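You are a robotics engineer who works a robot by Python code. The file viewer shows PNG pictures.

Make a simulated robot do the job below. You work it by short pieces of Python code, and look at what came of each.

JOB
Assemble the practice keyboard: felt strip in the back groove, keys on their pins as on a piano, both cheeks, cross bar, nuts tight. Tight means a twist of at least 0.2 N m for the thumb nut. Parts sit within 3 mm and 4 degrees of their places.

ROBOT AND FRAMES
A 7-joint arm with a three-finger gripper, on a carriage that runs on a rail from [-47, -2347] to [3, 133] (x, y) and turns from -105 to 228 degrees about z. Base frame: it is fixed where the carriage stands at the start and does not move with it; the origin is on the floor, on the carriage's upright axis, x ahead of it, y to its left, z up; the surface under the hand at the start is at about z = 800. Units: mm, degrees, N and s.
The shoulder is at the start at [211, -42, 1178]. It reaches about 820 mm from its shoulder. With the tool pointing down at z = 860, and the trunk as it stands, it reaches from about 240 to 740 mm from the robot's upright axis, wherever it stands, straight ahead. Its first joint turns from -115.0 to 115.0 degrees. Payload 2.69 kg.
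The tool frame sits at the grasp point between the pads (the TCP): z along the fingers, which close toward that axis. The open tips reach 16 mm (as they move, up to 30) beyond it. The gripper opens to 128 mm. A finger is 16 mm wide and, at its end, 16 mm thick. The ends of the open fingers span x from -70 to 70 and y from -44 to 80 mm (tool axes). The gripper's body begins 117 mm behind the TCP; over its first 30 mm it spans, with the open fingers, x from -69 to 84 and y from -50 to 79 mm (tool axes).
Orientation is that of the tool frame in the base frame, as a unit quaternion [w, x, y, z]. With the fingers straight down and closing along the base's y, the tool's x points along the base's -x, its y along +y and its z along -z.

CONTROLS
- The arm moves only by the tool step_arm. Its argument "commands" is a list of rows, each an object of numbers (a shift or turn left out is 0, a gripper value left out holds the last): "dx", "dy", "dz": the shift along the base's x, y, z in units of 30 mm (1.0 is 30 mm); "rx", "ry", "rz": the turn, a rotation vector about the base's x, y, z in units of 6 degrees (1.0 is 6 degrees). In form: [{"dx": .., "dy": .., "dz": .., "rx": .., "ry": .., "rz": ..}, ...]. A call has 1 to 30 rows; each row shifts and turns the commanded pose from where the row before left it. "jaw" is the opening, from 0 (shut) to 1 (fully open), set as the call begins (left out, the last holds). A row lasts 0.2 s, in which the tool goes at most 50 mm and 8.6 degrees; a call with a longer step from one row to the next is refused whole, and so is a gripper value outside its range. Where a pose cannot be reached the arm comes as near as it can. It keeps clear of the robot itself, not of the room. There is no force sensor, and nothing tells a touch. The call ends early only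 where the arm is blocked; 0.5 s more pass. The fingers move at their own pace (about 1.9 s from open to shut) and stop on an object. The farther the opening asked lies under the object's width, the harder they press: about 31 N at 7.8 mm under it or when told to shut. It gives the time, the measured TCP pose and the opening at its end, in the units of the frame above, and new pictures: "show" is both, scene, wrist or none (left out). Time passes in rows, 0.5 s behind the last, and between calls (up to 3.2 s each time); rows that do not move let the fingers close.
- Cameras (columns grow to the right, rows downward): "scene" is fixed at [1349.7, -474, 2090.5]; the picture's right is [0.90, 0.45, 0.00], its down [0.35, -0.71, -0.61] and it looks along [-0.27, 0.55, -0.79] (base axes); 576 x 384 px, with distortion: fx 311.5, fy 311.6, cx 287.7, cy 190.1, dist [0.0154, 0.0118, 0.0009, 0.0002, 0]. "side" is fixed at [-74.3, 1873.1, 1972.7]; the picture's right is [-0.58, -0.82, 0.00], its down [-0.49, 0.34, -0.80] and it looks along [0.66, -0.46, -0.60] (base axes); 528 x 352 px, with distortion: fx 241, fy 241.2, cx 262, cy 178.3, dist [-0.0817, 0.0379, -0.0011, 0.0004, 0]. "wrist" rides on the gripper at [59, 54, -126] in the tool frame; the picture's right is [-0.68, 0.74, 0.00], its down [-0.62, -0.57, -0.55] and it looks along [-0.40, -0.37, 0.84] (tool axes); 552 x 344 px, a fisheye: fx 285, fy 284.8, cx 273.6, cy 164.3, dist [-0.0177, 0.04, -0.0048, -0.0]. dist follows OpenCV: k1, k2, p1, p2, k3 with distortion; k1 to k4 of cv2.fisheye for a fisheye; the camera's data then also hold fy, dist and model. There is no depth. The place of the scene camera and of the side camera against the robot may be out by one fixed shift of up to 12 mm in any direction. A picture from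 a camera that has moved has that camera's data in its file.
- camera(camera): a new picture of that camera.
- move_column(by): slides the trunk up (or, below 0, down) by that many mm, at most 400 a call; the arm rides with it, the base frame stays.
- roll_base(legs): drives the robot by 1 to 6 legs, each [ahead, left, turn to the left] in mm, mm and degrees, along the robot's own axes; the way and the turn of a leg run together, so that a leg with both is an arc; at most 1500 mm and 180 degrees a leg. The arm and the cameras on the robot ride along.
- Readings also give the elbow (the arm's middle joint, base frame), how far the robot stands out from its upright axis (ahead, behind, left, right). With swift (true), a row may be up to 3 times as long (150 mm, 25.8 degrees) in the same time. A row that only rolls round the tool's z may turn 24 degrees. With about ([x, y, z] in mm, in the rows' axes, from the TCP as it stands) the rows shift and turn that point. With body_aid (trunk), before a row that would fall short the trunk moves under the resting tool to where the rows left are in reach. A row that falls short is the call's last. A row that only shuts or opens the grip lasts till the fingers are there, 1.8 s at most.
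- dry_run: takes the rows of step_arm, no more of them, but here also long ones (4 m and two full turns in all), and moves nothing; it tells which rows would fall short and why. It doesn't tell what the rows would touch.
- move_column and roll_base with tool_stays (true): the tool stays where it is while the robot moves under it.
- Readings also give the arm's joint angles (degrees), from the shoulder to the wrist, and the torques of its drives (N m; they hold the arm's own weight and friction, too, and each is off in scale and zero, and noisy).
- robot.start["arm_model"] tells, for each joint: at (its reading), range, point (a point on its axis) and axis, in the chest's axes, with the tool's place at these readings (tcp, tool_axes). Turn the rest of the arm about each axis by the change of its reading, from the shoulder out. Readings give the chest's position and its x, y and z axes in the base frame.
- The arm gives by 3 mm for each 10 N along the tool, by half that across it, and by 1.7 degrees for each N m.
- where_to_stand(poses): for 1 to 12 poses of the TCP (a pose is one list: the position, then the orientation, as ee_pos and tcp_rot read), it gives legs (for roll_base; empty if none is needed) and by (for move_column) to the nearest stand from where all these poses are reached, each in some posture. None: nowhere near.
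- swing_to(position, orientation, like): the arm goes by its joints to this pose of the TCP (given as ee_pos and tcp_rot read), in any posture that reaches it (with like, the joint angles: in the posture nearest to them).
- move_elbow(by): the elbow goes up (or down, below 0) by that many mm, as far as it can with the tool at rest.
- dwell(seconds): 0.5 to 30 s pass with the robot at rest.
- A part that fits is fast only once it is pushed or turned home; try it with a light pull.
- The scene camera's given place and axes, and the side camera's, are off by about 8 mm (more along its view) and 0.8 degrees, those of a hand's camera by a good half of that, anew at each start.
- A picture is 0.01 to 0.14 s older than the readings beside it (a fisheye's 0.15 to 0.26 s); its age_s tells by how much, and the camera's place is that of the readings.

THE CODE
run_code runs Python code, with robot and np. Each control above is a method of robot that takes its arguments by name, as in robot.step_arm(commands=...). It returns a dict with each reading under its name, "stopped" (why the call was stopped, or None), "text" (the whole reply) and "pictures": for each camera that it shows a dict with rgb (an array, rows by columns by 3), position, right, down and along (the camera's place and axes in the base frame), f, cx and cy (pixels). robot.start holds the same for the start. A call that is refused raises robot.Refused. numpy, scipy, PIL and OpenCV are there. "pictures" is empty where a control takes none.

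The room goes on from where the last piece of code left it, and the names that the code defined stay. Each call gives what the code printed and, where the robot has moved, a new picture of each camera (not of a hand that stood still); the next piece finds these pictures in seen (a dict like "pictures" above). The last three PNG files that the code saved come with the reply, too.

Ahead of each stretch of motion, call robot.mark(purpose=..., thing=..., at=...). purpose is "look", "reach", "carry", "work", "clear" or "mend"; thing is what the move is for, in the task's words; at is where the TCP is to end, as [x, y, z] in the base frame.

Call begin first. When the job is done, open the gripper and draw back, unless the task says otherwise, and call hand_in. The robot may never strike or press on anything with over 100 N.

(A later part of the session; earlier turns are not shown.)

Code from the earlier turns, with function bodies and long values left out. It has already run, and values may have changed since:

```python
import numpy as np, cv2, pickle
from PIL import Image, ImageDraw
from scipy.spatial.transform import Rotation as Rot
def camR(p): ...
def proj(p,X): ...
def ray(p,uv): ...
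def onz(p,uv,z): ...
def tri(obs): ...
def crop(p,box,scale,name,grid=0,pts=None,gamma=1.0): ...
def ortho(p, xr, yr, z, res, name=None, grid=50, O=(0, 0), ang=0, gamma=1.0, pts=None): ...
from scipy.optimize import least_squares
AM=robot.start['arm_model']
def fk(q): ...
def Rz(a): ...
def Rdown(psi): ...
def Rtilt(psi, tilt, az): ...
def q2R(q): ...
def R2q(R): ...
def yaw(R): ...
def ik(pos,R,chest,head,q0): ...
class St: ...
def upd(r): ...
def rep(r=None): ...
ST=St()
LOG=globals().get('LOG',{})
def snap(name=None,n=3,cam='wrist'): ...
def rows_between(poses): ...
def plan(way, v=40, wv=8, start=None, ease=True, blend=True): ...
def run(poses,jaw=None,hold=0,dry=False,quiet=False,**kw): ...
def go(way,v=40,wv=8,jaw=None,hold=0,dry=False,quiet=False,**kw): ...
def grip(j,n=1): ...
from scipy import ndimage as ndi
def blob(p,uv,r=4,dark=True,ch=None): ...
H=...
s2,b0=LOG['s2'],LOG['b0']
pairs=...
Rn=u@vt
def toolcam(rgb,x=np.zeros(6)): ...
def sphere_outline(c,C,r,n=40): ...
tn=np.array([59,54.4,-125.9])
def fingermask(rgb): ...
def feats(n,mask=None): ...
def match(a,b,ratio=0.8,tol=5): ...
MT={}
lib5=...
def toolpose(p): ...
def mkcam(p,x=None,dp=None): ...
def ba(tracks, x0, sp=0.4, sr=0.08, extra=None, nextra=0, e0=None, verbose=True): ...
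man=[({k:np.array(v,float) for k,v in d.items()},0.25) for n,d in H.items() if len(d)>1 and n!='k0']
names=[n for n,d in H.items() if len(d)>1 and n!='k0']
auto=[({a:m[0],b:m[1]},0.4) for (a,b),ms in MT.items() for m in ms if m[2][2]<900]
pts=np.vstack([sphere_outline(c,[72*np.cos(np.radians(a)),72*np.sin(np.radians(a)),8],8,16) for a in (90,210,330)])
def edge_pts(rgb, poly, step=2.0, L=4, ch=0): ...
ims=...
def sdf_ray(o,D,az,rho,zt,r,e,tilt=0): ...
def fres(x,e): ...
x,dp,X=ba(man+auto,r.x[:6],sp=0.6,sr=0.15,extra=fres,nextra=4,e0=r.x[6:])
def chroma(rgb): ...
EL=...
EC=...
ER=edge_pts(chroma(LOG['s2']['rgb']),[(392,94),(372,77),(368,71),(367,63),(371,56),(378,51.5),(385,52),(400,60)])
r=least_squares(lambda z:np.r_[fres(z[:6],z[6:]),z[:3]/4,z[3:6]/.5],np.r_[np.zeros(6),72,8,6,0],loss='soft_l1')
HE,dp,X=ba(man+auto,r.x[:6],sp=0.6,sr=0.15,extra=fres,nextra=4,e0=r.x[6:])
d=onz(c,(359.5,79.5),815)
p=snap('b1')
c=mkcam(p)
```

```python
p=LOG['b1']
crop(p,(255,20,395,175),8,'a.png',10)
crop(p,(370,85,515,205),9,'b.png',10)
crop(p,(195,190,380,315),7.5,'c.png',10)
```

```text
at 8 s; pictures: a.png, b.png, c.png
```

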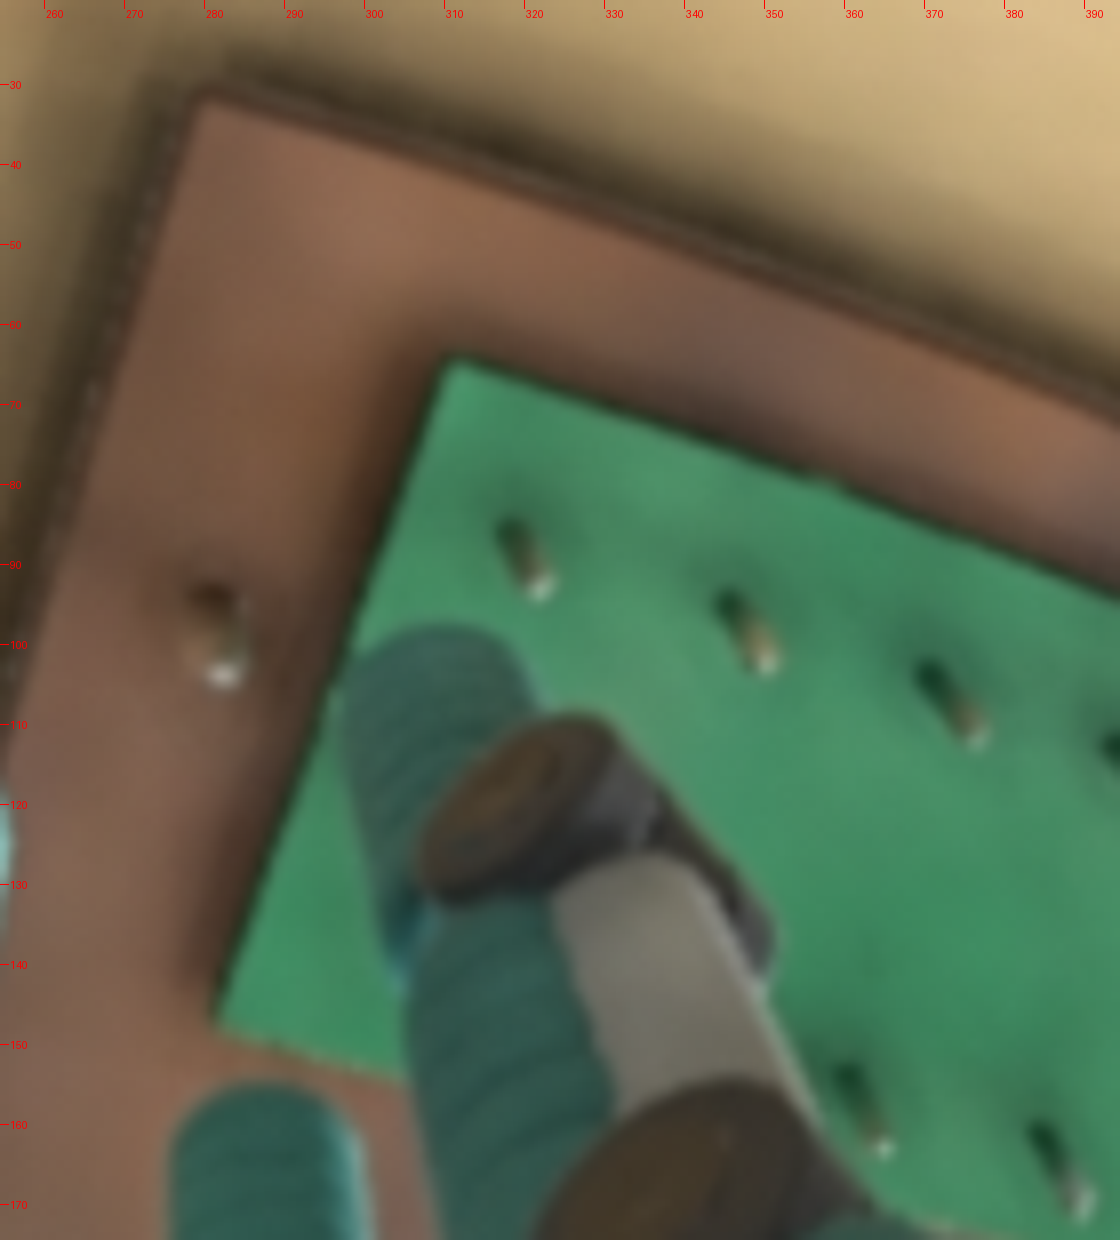

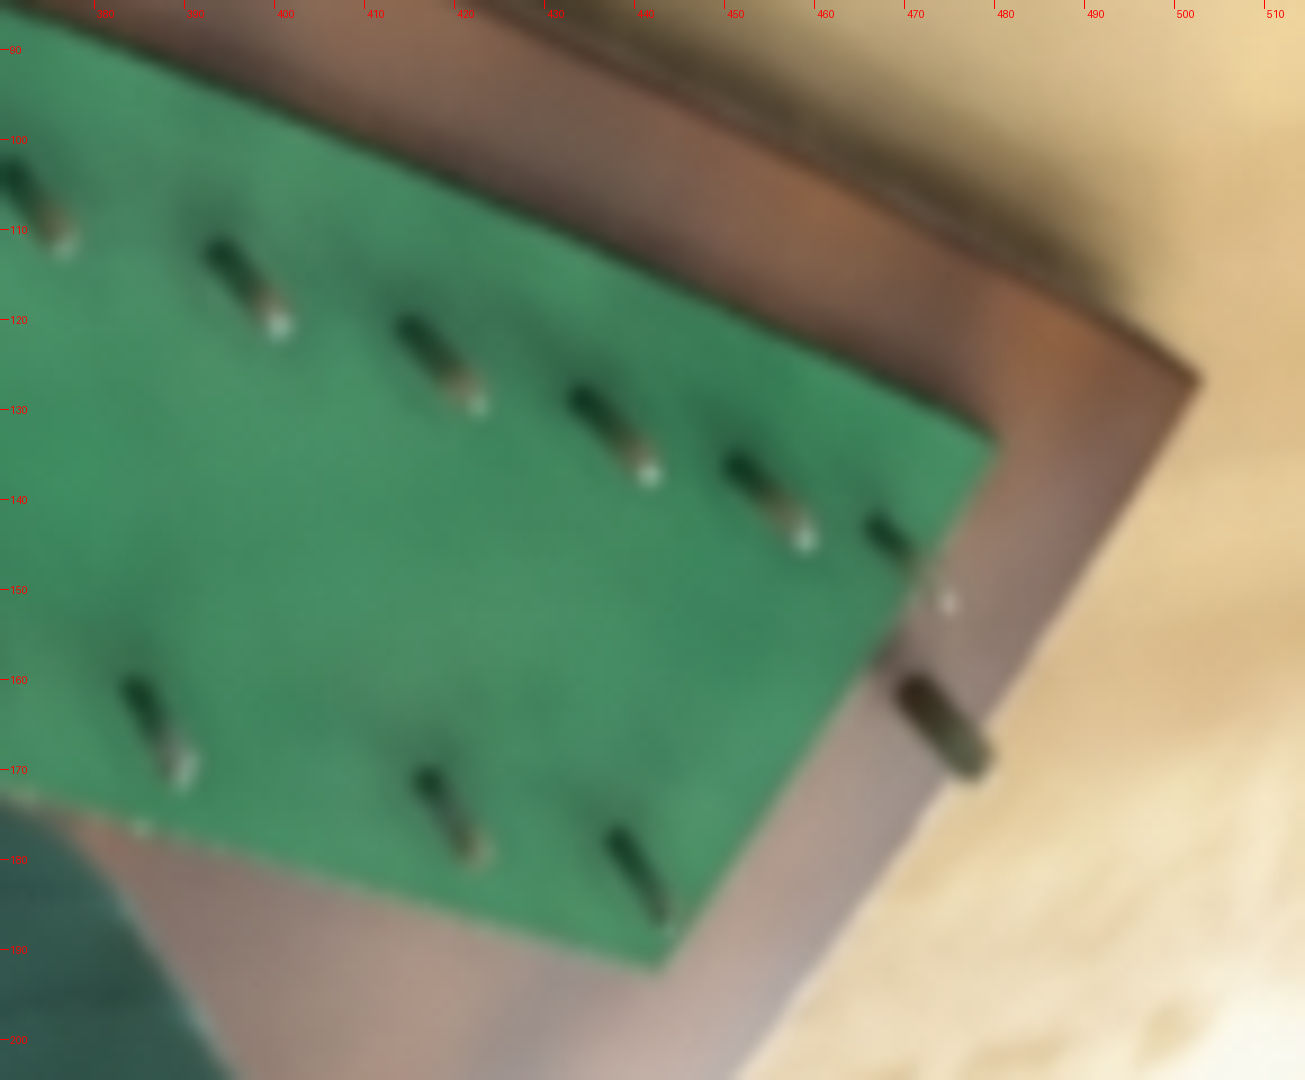

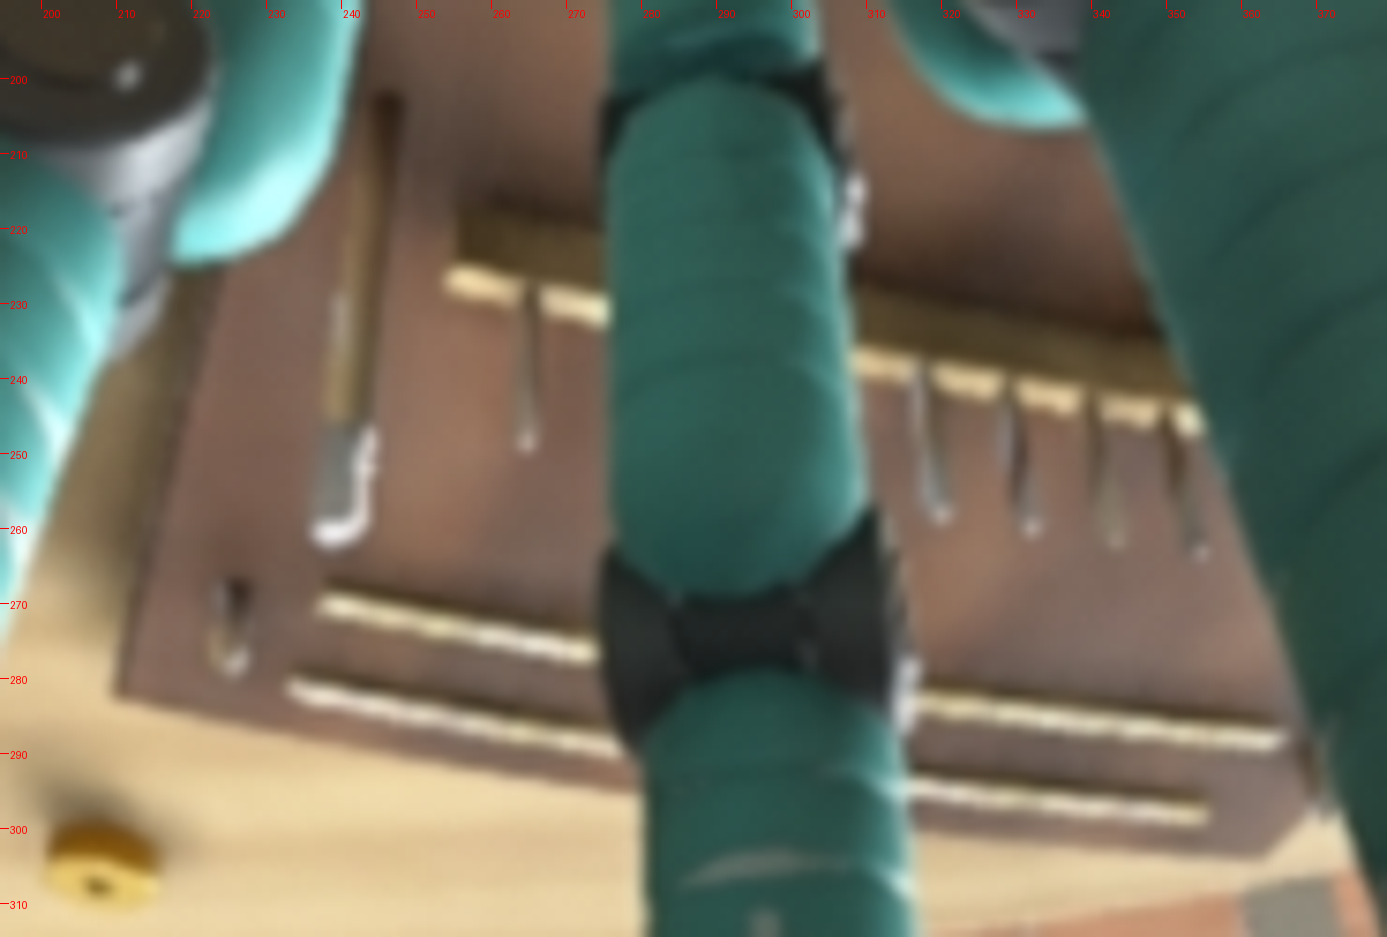

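```python
b1=LOG['b1']
T2={
'W7top':{'b0':(384,102.5),'b1':(322,93)},'W6top':{'b0':(387.3,122),'b1':(350.2,102.2)},'W5top':{'b0':(389.3,140),'b1':(376.3,111.3)},
'W4top':{'b0':(391.7,157),'b1':(400.5,120.5)},'W3top':{'b0':(393.5,172),'b1':(422.5,129.2)},'W2top':{'b0':(394.7,187),'b1':(441.7,137.2)},
'W1top':{'b0':(395.3,200),'b1':(459,144.5)},'W0top':{'b0':(395.3,211.5),'b1':(475,151.5)},
'W7f':{'b0':(380.3,97.7),'b1':(318.5,86)},'W6f':{'b0':(383.5,116.7),'b1':(346,95)},'W5f':{'b0':(386,133.7),'b1':(371,104)},
'W4f':{'b0':(388.3,150.3),'b1':(394,112.7)},'W3f':{'b0':(390,165.7),'b1':(415.2,121)},'W2f':{'b0':(391.3,179.7),'b1':(434.3,129)},
'W1f':{'b0':(392.5,193),'b1':(451.3,136.4)},'W0f':{'b0':(393.2,205),'b1':(467,143.2)},
'B3f':{'b0':(350.3,152.7),'b1':(360.7,154.2)},'B2f':{'b0':(354,170.3),'b1':(384.7,161.4)},'B1f':{'b0':(358.3,193.7),'b1':(417,171.2),'s2':(526,11.2)},'B0f':{'b0':(361.3,209.5),'b1':(438.2,177.7),'s2':(536,19.7)},
'B2top':{'b0':(356.8,177.8),'b1':(389.7,170.3)},
'feltNB':{'b0':(323.3,102.2),'b1':(281,148)},'feltFB':{'b0':(352,222),'b1':(443,192.8),'s2':(538.5,34)},'feltFF':{'b0':(402.7,207),'b1':(480.7,133.5)},
'plateFF':{'b0':(412.3,215.3),'b1':(503.3,127)},'plateFB':{'b0':(209.5,262.5),'b1':(363.5,304)},
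'dowNFtop':{'b0':(363.7,84.5),'b1':(282.2,103.7)},'dowNFf':{'b0':(359.7,79.5),'b1':(281,95.5)},
'dowFFf':{'b0':(382,218.5),'b1':(471.3,161.3)},'dowNBf':{'b0':(161.8,142),'b1':(226,268.5)},'dowNBtop':{'b0':(157.7,149.5),'b1':(225.7,278)},
'studf':{'b0':(253,109.5),'b1':(246.3,203.5),'s2':(437.5,19.5)},'studtop':{'b0':(248,141),'b1':(239.3,260),'s2':(465,26.5)},
'bal12top':{'b0':(243.7,152),'b1':(264.8,248.5),'s2':(460.5,41.5)},
'rail':{'b0':(242,130.5),'b1':(254.2,226.3),'s2':(444.5,34.5)},
'gr1':{'b0':(171.5,150.5),'b1':(237.3,269.7)},'gr2':{'b0':(151.7,157),'b1':(233.3,281)},'gr1f':{'b0':(232.3,249.3),'b1':(365.7,288.2)},'gr2f':{'b0':(215.3,252.5),'b1':(355.5,298.2)},
'nut':{'b1':(207.5,307.7),'s2':blob(s2,(367.5,159.5),3)},
'k12':dict(H['k12'],b1=blob(b1,(118,269),2)),
}
man2=[({k:np.array(v,float) for k,v in d.items()},0.4) for d in T2.values()]
man1=[m for m,n in zip(man,names) if n[0] in 'kc' and n!='k12']
m=np.full((344,552),255,np.uint8); cv2.fillPoly(m,[np.array([(225,105),(340,90),(470,300),(470,344),(100,344)])],0)
feats('b1',m)
for a in ('b0','s2','s1'):
    MT[a,'b1']=match(a,'b1',tol=3); print(a,len(MT[a,'b1']))
auto=[({a:m[0],b:m[1]},0.4) for (a,b),ms in MT.items() for m in ms if m[2][2]<900]
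HE,dp,X=ba(man2+man1+auto,HE,sp=0.6,sr=0.15,extra=fres,nextra=4,e0=np.array([71.6,7.5,3,0]))
PT=dict(zip(T2,X))
a=np.radians(-29); 
for n,xx in PT.items(): print(n,xx,[np.round(proj(mkcam(LOG[v],HE,dp[v]),xx)-uv,1).tolist() for v,uv in T2[n].items()])
print(X[len(T2):len(T2)+len(man1)])
```

```text
b0 5
s2 3
s1 4
HE [ 0.17 -2.22  2.91  0.32  0.82  0.14] sd [0.43 0.4  1.05 0.09 0.08 0.04] median px 0.11
   b0 [-1.84  1.68 -0.17 -0.03  0.01  0.15] 71
   b1 [ 0.79 -0.29  0.59  0.   -0.14  0.2 ] 53
   s0 [-0.14  0.1   0.37 -0.14 -0.07  0.1 ] 511
   s1 [ 0.11  0.13 -0.35 -0.02  0.01 -0.02] 544
   s2 [ 1.08 -1.62 -0.44 -0.02  0.07 -0.52] 260
extra [70.06  7.33  1.58 -0.03] [0.41 0.05 0.93 0.24]
W7top [530.21 534.32 832.61] [[-0.1, 0.5], [-0.2, -0.2]]
W6top [540.96 554.24 833.57] [[-0.0, 0.2], [-0.1, -0.1]]
W5top [552.38 574.41 832.91] [[-0.0, 0.1], [-0.0, -0.0]]
W4top [563.19 594.26 834.25] [[0.0, 0.0], [-0.0, -0.0]]
W3top [573.94 614.02 835.11] [[0.1, 0.5], [-0.2, -0.2]]
W2top [585.17 633.9  835.43] [[-0.0, -0.1], [0.0, 0.0]]
W1top [596.69 654.18 834.76] [[-0.0, -0.0], [0.0, 0.0]]
W0top [608.9  675.41 833.53] [[0.2, 0.8], [-0.3, -0.2]]
W7f [529.16 533.8  819.38] [[0.0, -0.1], [0.1, 0.1]]
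W6f [540.39 554.24 819.64] [[0.0, -0.1], [0.1, 0.1]]
W5f [551.41 573.98 819.85] [[-0.0, 0.2], [-0.1, -0.1]]
W4f [562.29 593.69 820.69] [[-0.0, -0.0], [0.0, 0.0]]
W3f [573.5  613.83 820.71] [[-0.0, -0.1], [0.1, 0.1]]
W2f [584.68 633.73 820.83] [[-0.0, -0.0], [0.0, 0.0]]
W1f [595.65 653.33 821.35] [[-0.1, -0.3], [0.1, 0.1]]
W0f [607.14 673.88 820.76] [[-0.0, -0.1], [0.1, 0.1]]
B3f [597.45 561.73 820.28] [[0.0, 0.1], [-0.0, -0.0]]
B2f [609.87 584.27 820.64] [[-0.0, -0.1], [0.1, 0.1]]
B1f [628.59 618.36 820.84] [[0.3, -0.0], [-0.0, 0.1], [-0.2, 0.2]]
B0f [642.82 644.27 820.66] [[0.2, -0.1], [-0.0, 0.0], [-0.0, 0.2]]
B2top [610.01 584.6  835.01] [[-0.0, -0.4], [0.2, 0.2]]
feltNB [577.75 493.7  818.41] [[-0.0, 0.2], [-0.1, -0.1]]
feltFB [667.3  654.79 819.03] [[-0.0, -0.2], [0.0, 0.0], [0.1, 0.1]]
feltFF [599.85 690.82 819.31] [[-0.0, -0.1], [0.0, 0.0]]
plateFF [599.22 723.77 815.94] [[0.1, 0.3], [-0.2, -0.1]]
plateFB [894.17 565.22 811.82] [[0.0, 0.1], [-0.1, -0.1]]
dowNFtop [533.38 504.1  831.13] [[-0.0, 0.1], [-0.1, -0.1]]
dowNFf [532.6  503.63 815.25] [[0.0, -0.2], [0.1, 0.1]]
dowFFf [634.44 687.28 816.46] [[-0.1, -0.3], [0.2, 0.1]]
dowNBf [736.77 389.08 817.87] [[-0.0, -0.3], [0.2, 0.2]]
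dowNBtop [738.67 389.95 831.78] [[-0.0, -0.3], [0.3, 0.3]]
studf [635.09 446.11 815.67] [[0.3, 0.3], [-0.1, 0.1], [-0.7, -0.1]]
studtop [634.79 446.4  886.7 ] [[0.0, 0.8], [-0.2, -0.2], [-0.1, -0.1]]
bal12top [661.82 460.14 854.63] [[0.3, -0.1], [-0.1, 0.1], [-0.1, 0.3]]
rail [655.83 449.74 828.76] [[0.4, -0.4], [0.1, 0.2], [-0.1, 0.3]]
gr1 [736.33 404.65 821.31] [[0.0, 0.0], [-0.0, -0.0]]
gr2 [763.68 389.71 819.58] [[0.0, 0.1], [-0.1, -0.1]]
gr1f [827.98 565.87 819.73] [[0.0, 0.1], [-0.0, -0.0]]
gr2f [852.94 550.92 820.33] [[-0.0, -0.2], [0.1, 0.1]]
nut [846.36 316.25 815.24] [[0.2, 0.3], [-0.2, -0.2]]
k12 [721.87 218.58 827.29] [[0.0, -0.1], [-2.4, -0.9], [0.3, -0.0]]
[[ 701.4  -288.67  819.99]
 [ 702.53 -243.5   819.06]
 [ 703.68 -203.31  817.87]
 [ 704.14 -167.84  818.32]
 [ 705.9   -86.9   817.62]
 [ 706.4   -46.47  817.77]
 [ 709.28   35.27  814.46]
 [ 710.82  116.72  813.99]
 [ 711.41  155.56  820.28]
 [ 483.47 -290.34  836.21]
 [ 485.4  -170.11  831.92]]
at 8 s; pictures: none, as the robot has not moved
```

```python
p=b1; ch=chroma(p['rgb'])
EL1=edge_pts(ch,[(227,128),(231,118),(236,113),(243,111.5),(250,114),(254.5,120),(255.5,127),(253,142),(249,157)],L=3)
EC1=edge_pts(ch,[(276,190),(275.5,175),(276,162),(280,157),(287,154.7),(294,156),(298.5,161),(301,175),(303,190)],L=3)
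ER1=edge_pts(p['rgb'],[(301,130),(298,115),(297.5,106),(301,100),(309,97.5),(316,99),(321,105)],L=2.5,ch=1)
crop(p,(210,85,340,200),8,'a.png',10,np.vstack([EL1,EC1,ER1]))
def fres2(x,e):
    c=toolcam(None,x); c['position']=tn+x[:3]
    rho,r,ed,tilt,rho1,z1,t1=e
    out=[sdf_ray(c['position'],ray(c,E),az,rho1,z1,r,ed,t1) for E,az in ((EL1,330),(EC1,210),(ER1,90))]
    return np.r_[fres(x,e),np.concatenate(out)/0.25,t1/1.0]
r=least_squares(lambda z:np.r_[fres2(z[:6],z[6:]),z[:3]/4,z[3:6]/.5],np.r_[np.zeros(6),72,8,4,0,24,29,0],loss='soft_l1')
print(r.x,np.sqrt(np.mean(r.fun**2))*.25,np.sqrt(np.diag(np.linalg.inv(r.jac.T@r.jac))))
r2=least_squares(lambda z:fres2(HE,z),r.x[6:],loss='soft_l1'); print(r2.x,np.sqrt(np.mean(r2.fun**2))*.25)
```

```text
[ 0.6  -3.31  1.04  0.08  0.49 -0.04 70.13  7.6   3.93  0.58 23.08 31.07  0.86] 0.32080560900868066 [1.54 1.41 3.39 0.18 0.17 0.06 1.72 0.19 1.37 0.39 0.57 0.42 0.27]
[ 70.25   7.37 -12.04  -0.44  23.03  29.75   0.23] 0.35186937173966676
at 8 s; pictures: a.png
```

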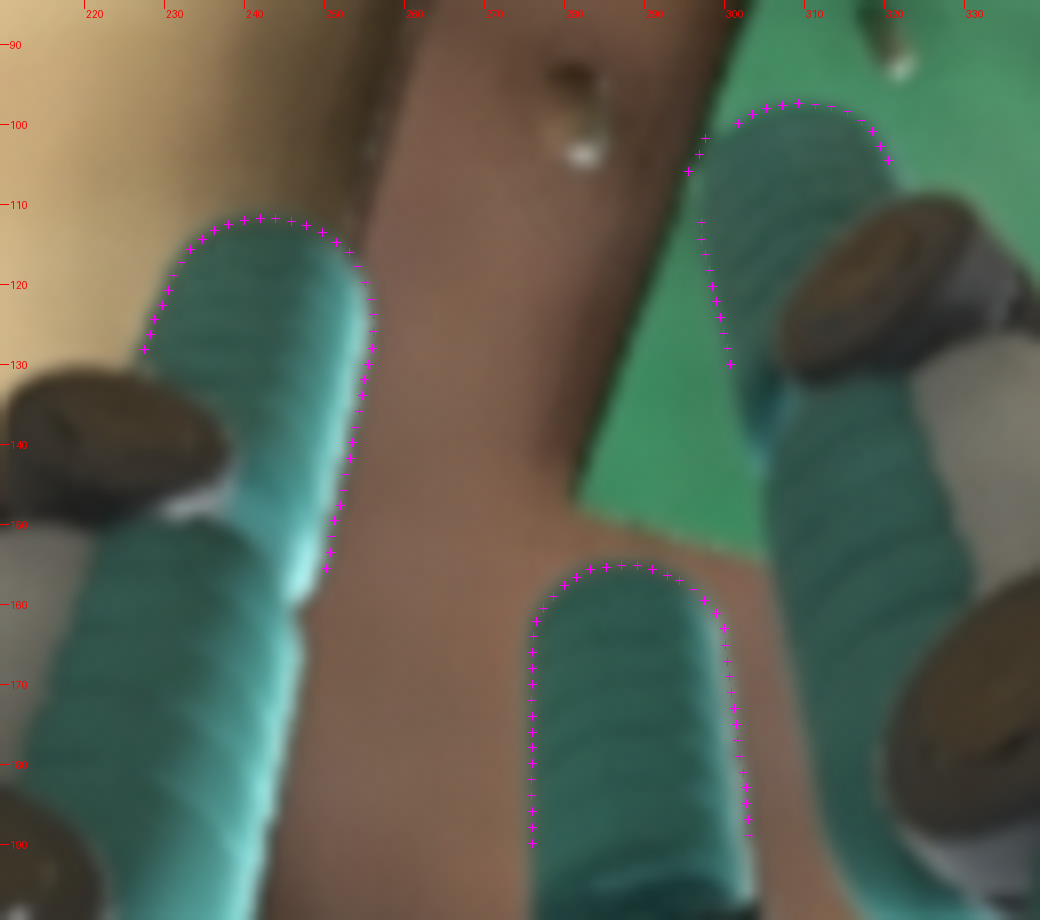

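```python
go([([532.4,504.0,851.5],Rdown(210))],v=25,jaw=0.16)
p=snap('b2'); c=mkcam(p); print(c['T'])
crop(p,(200,60,400,220),6,'a.png',10,proj(c,np.array([PT[k] for k in ('dowNFtop','dowNFf','W7top','W7f','W6top','W6f','feltNB','W5top')])))
```

```text
t 9.3 p [531.4, 504.3, 851.3] yaw 209.80 z-axis [-0.19 -0.17] w 20.6 stop None
   q [-10.7, 5.5, 62.0, 82.8, -10.8, 41.1, -5.9] tq [-1.34, 1.63, -17.44, -4.67, 0.03, -0.23, -0.12] base [2.4, 130.3, 29.0] chest z 1198.4
   err [-1.   0.3 -0.2] [-0.17  0.19 -0.2 ]
[531.36 505.08 850.87]
at 9 s; pictures: scene, wrist, side, a.png
```

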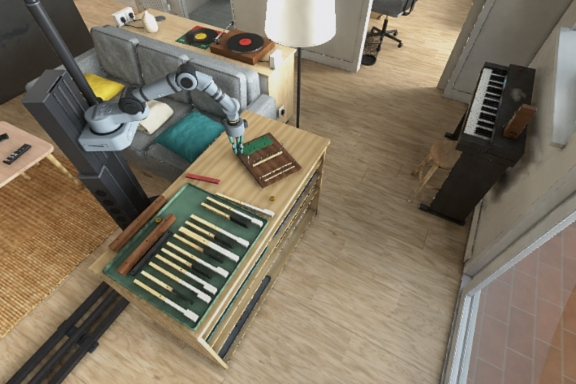

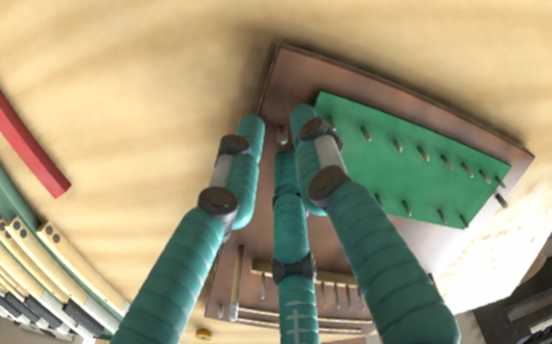

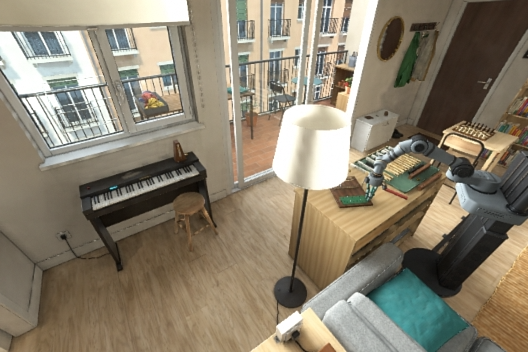

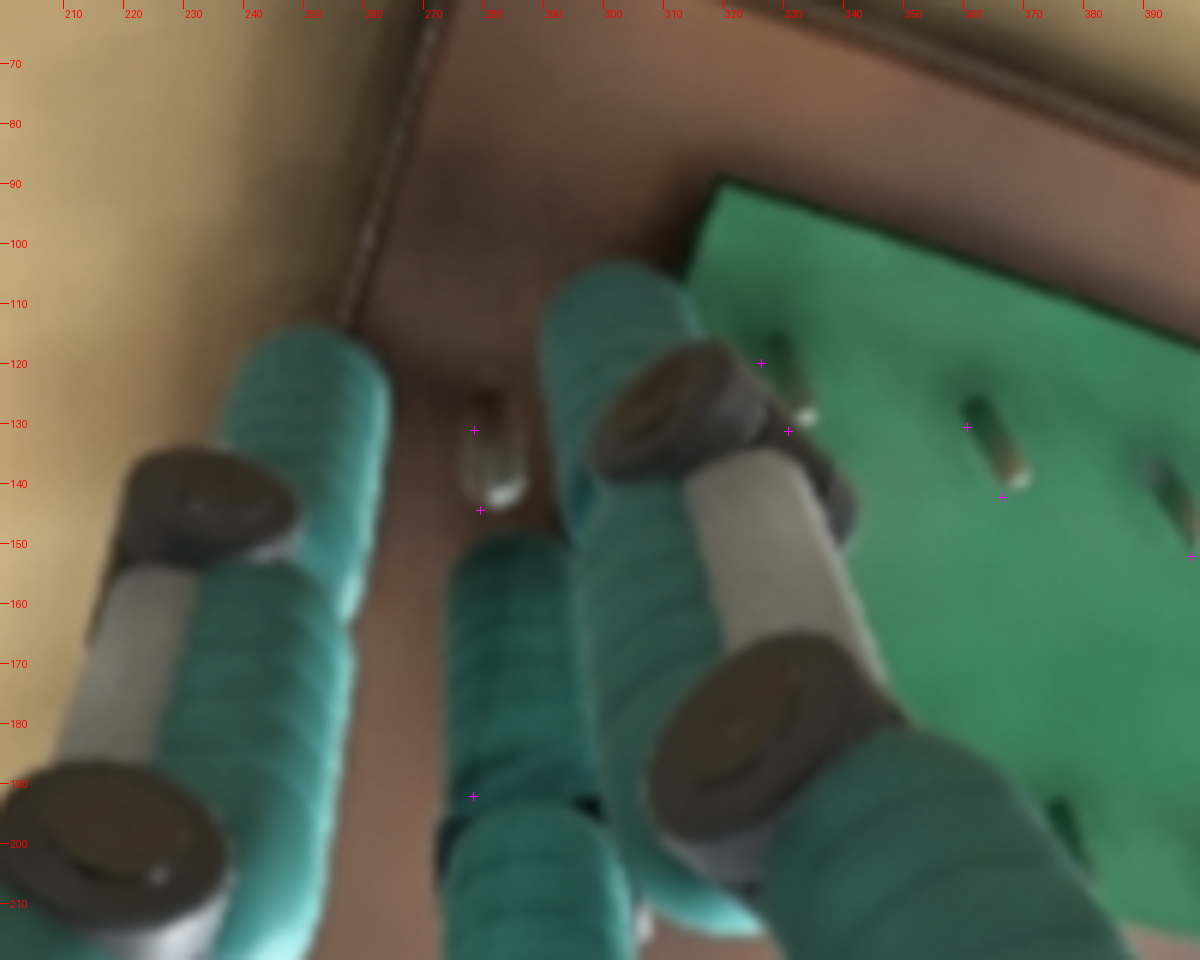

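```python
grip(0)
p=snap('b3'); tq0=ST.tq.copy()
robot.mark(purpose='work',thing='keyboard base',at=[388,393,851])
d=np.array([388,393,0])-np.r_[ST.p[:2],0]; d/=np.linalg.norm(d)
go([(ST.p+5*d,ST.R)],v=3)
q=snap('b4'); print(ST.tq-tq0)
a=crop(p,(150,10,552,300),3,None,20); b=crop(q,(150,10,552,300),3,None,20)
a.save('a.png'); b.save('b.png')
```

```text
t 10.2 p [531.8, 505.8, 852.7] yaw 209.80 z-axis [-0.11 -0.03] w 5.9 stop None
   q [-10.7, 5.5, 61.9, 82.9, -10.6, 40.9, -6.0] tq [-1.22, 1.65, -16.68, -3.63, -0.03, 0.33, -0.09] base [2.4, 130.3, 29.0] chest z 1198.4
t 11.0 p [531.5, 505.6, 852.7] yaw 210.13 z-axis [0.55 0.15] w 5.9 stop None
   q [-10.9, 5.7, 61.4, 84.3, -10.3, 39.2, -5.5] tq [-1.23, 2.33, -13.29, -0.27, -0.08, 2.13, -0.08] base [2.4, 130.4, 29.0] chest z 1197.7
   err [3.63 2.89 0.  ] [ 0.18 -0.66  0.33]
[-0.01  0.68  3.39  3.36 -0.05  1.8   0.01]
at 11 s; pictures: scene, wrist, side, a.png, b.png
```

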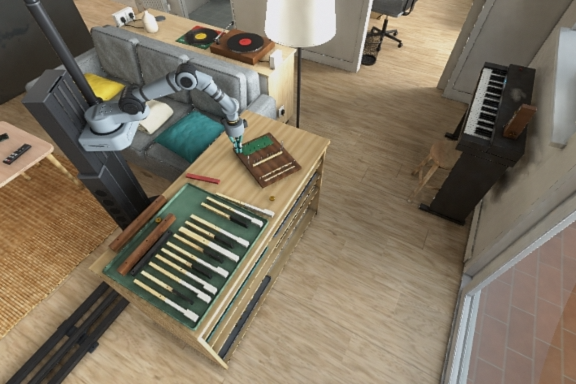

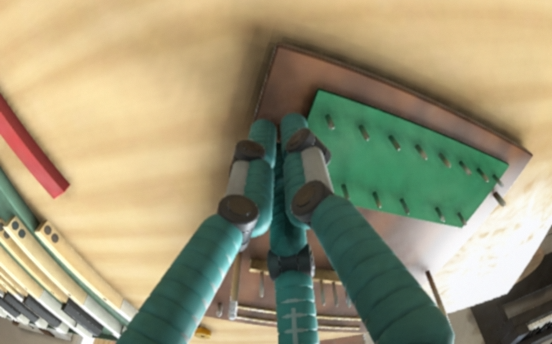

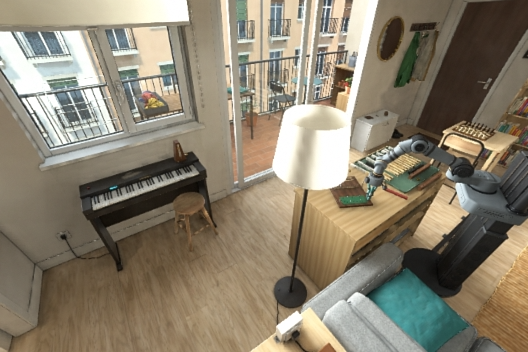

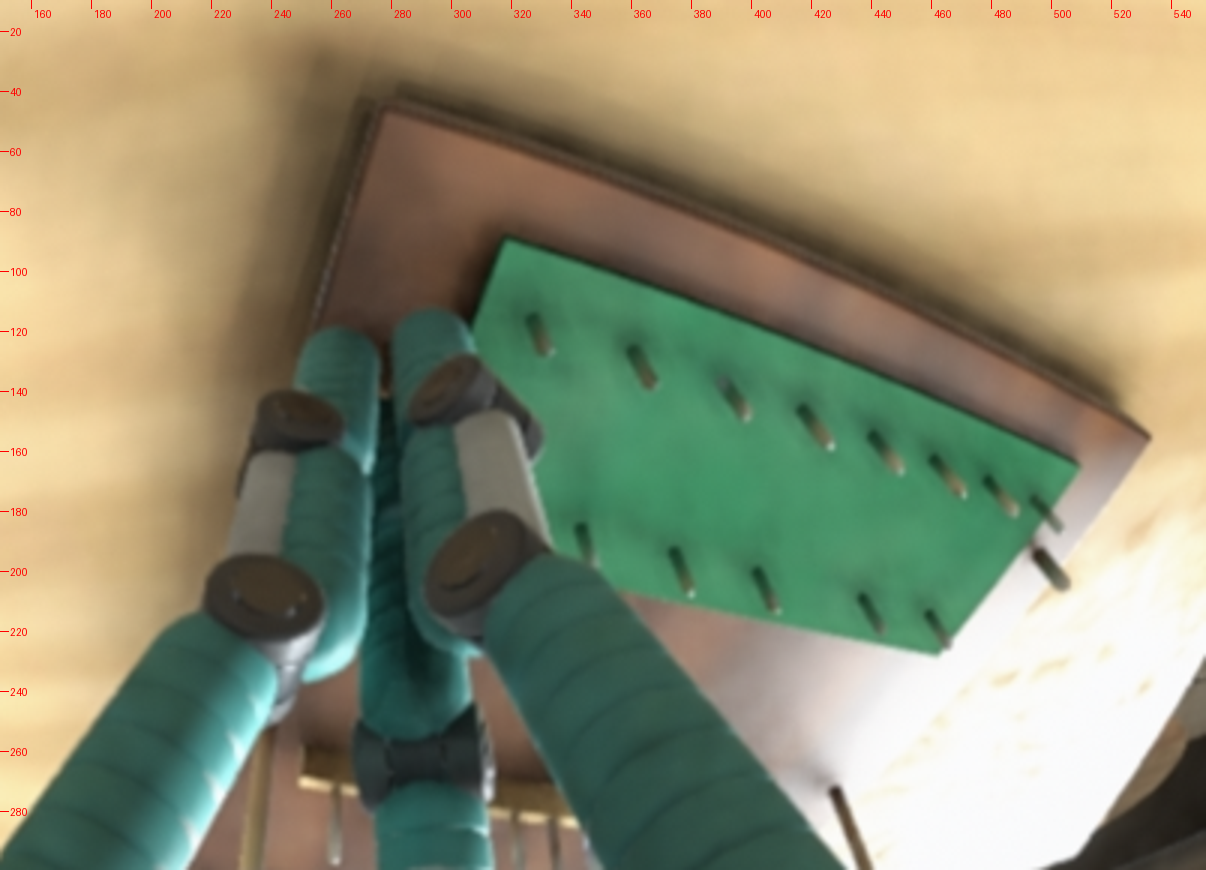

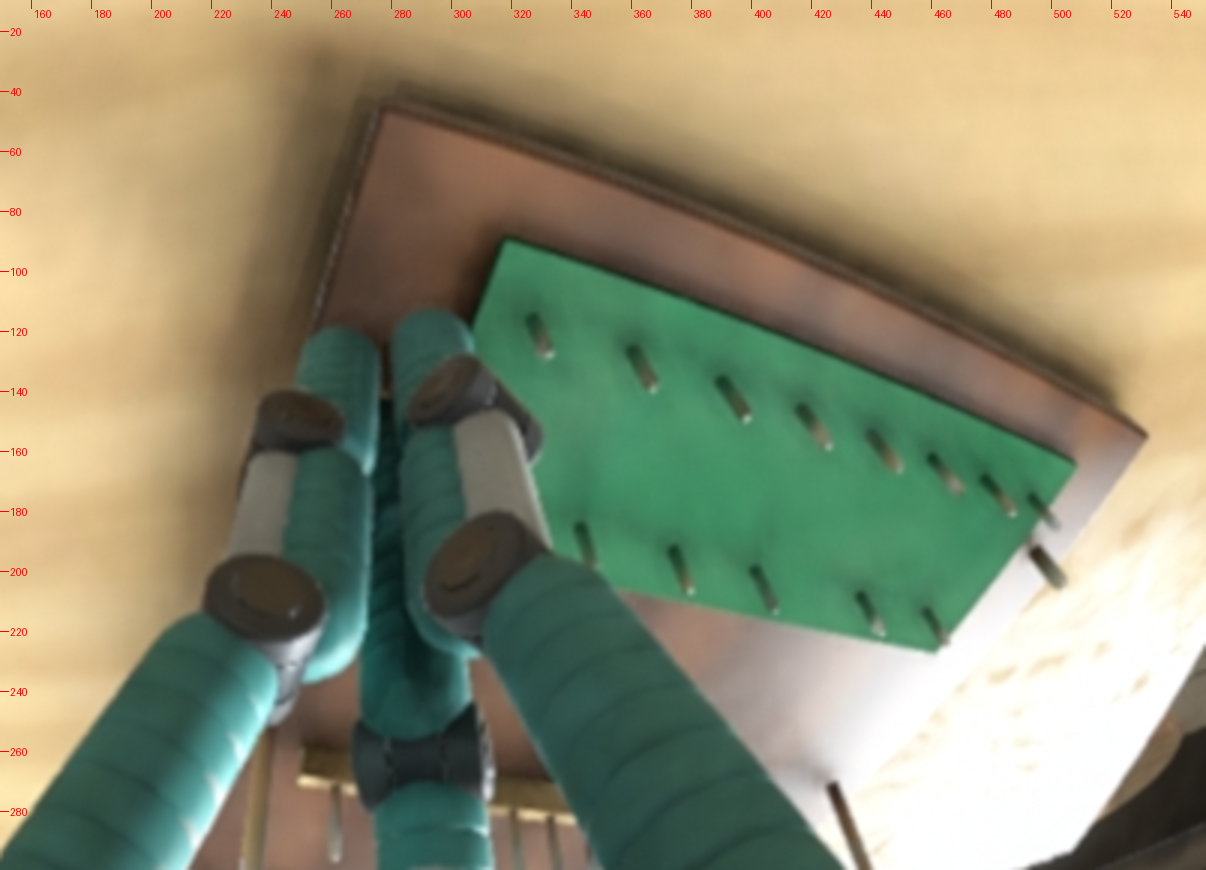

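```python
lib6=r'''
def jac(q,head):
    R=np.eye(3); t=np.zeros(3); ax=[]; pt=[]
    for i in range(7):
        a=np.array(AM['axis'][i]); a=a/np.linalg.norm(a); p=np.array(AM['point'][i])
        ax.append(R@a); pt.append(R@p+t)
        Ri=Rot.from_rotvec(a*np.radians(q[i]-AM['at'][i])).as_matrix()
        t=R@(p-Ri@p)+t; R=R@Ri
    tip=R@np.array(AM['tcp'])+t+30*(R@np.array(AM['tool_axes']).T)[:,2]
    Rh=Rz(head)
    return np.array([np.r_[Rh@np.cross(a,tip-p)/1000,Rh@a] for a,p in zip(ax,pt)]).T
def force(tq0,tq=None):
    tq=ST.tq if tq is None else tq
    J=jac(ST.q,ST.r['robot x, y, heading'][2])
    wt=1/np.array([.4,.4,.5,.3,.1,.1,.05])
    F=np.linalg.lstsq(J[:3].T*wt[:,None],(tq-tq0)*wt,rcond=None)[0]
    return F   # force that the hand puts on things, at the finger tips
'''
open('lib6.py','w').write(lib6); exec(lib6)
tqfree=np.array([-1.34, 1.63, -17.44, -4.67, 0.03, -0.23, -0.12])
print(force(tqfree,tq0),force(tqfree))
J=jac(ST.q,29); print(np.linalg.lstsq(J.T,ST.tq-tqfree,rcond=None)[0])
print(mkcam(LOG['b3'])['T'],mkcam(LOG['b4'])['T'])
crop(LOG['b2'],(235,25,400,130),8,'a.png',10,gamma=0.6)
```

```text
[-1.65 -1.44  0.11] [-6.99 -5.65 -1.43]
[-6.18 -4.88 -2.06 -0.35  0.12 -0.13]
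[531.39 505.68 852.16] [531.35 505.89 852.39]
at 11 s; pictures: a.png
```

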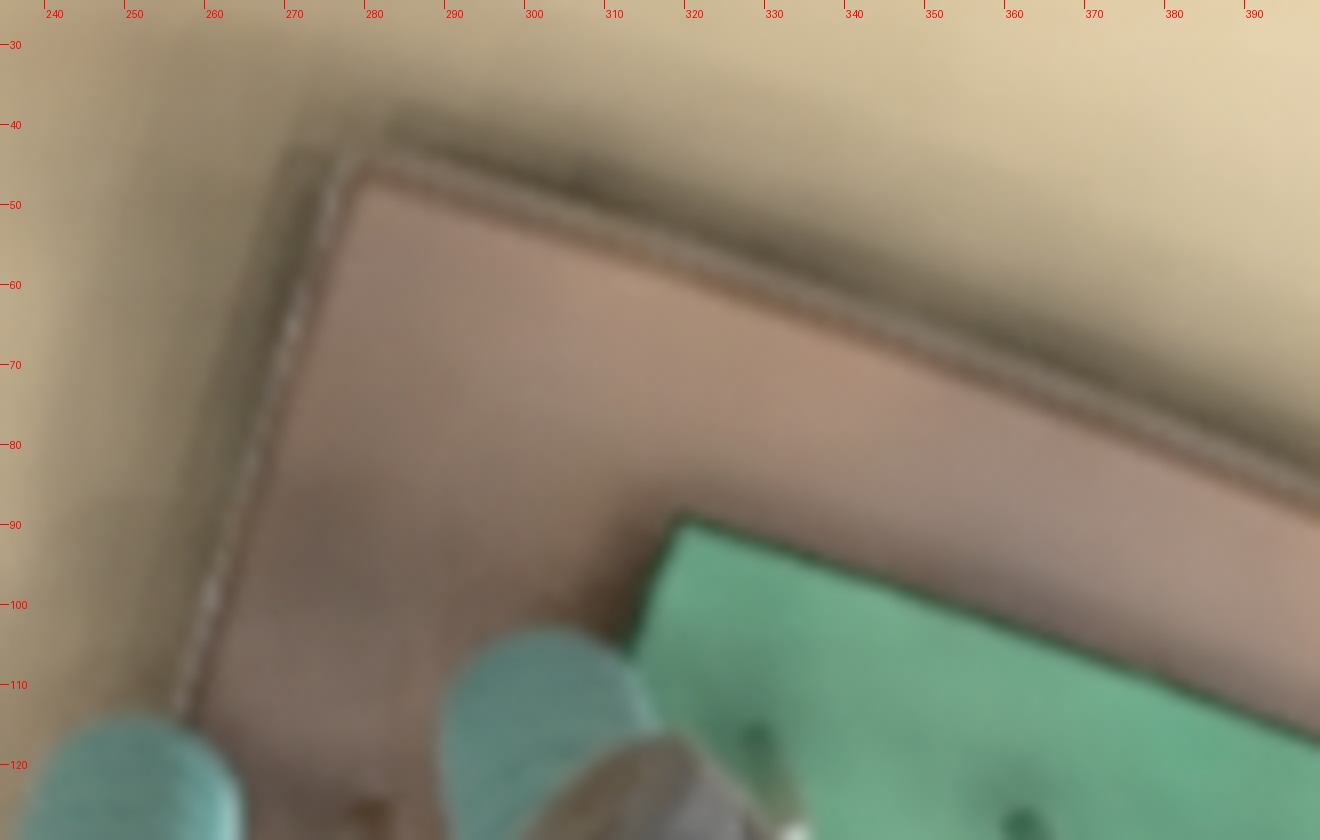

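```python
go([(ST.p+7*d,ST.R)],v=3)
print(force(tqfree))
q=snap('b5'); print(mkcam(q)['T'])
```

```text
t 12.3 p [525.4, 499.3, 852.0] yaw 210.02 z-axis [0.52 0.26] w 5.9 stop None
   q [-11.1, 6.1, 60.2, 87.3, -10.0, 37.1, -4.8] tq [-2.52, 0.96, -14.15, -1.31, 0.1, 2.01, -0.1] base [2.4, 130.3, 29.0] chest z 1197.7
   err [-0.59 -1.98 -0.7 ] [ 0.11  0.03 -0.11]
[-7.29 -3.51  0.47]
[526.44 498.84 851.64]
at 12 s; pictures: scene, wrist, side
```

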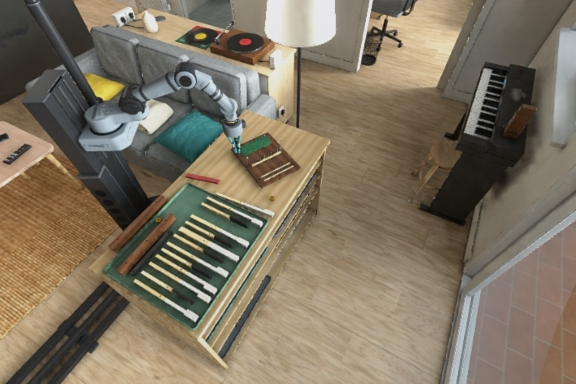

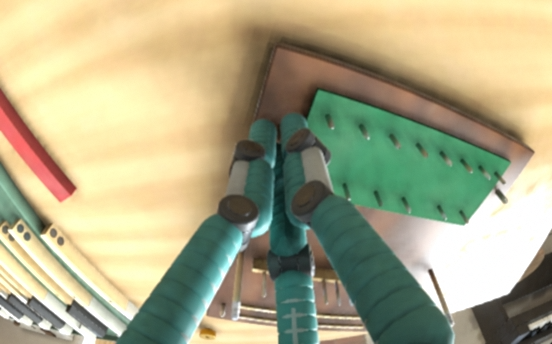

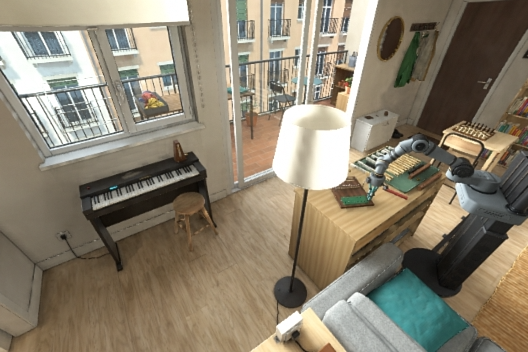

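```python
c1=mkcam(b1,HE,dp['b1']); c0=mkcam(b0,HE,dp['b0'])
print('felt end top',onz(c1,[(80,166),(89,159)],815),'bottom',onz(c1,[(95,153)],801))
print('table edge',onz(c0,[(487,2),(520,60),(540,130)],801))
ortho(c1,(330,700),(180,560),815,3,'b.png')
go([([455,445,852],Rz(7)@ST.R)],v=14)
print(force(tqfree))
q=snap('b6'); c=mkcam(q)
ortho(c,(300,800),(200,700),815,2.4,'a.png')
```

```text
felt end top [[552.55 275.6  815.  ]
 [547.44 294.38 815.  ]] bottom [[548.38 293.2  801.  ]]
table edge [[347.49 545.26 801.  ]
 [339.4  642.68 801.  ]
 [345.42 782.05 801.  ]]
t 14.2 p [457.1, 446.9, 852.2] yaw 216.73 z-axis [0.94 0.43] w 5.9 stop None
   q [-12.3, 8.6, 51.1, 115.5, -4.9, 14.4, -6.0] tq [-1.53, 0.64, -10.93, 1.67, 0.06, 2.18, -0.14] base [2.4, 130.3, 29.0] chest z 1197.8
   err [2.1 1.9 0.2] [ 0.12 -0.45 -0.29]
[ -8.11  -4.3  -10.23]
at 14 s; pictures: scene, wrist, side, b.png, a.png
```

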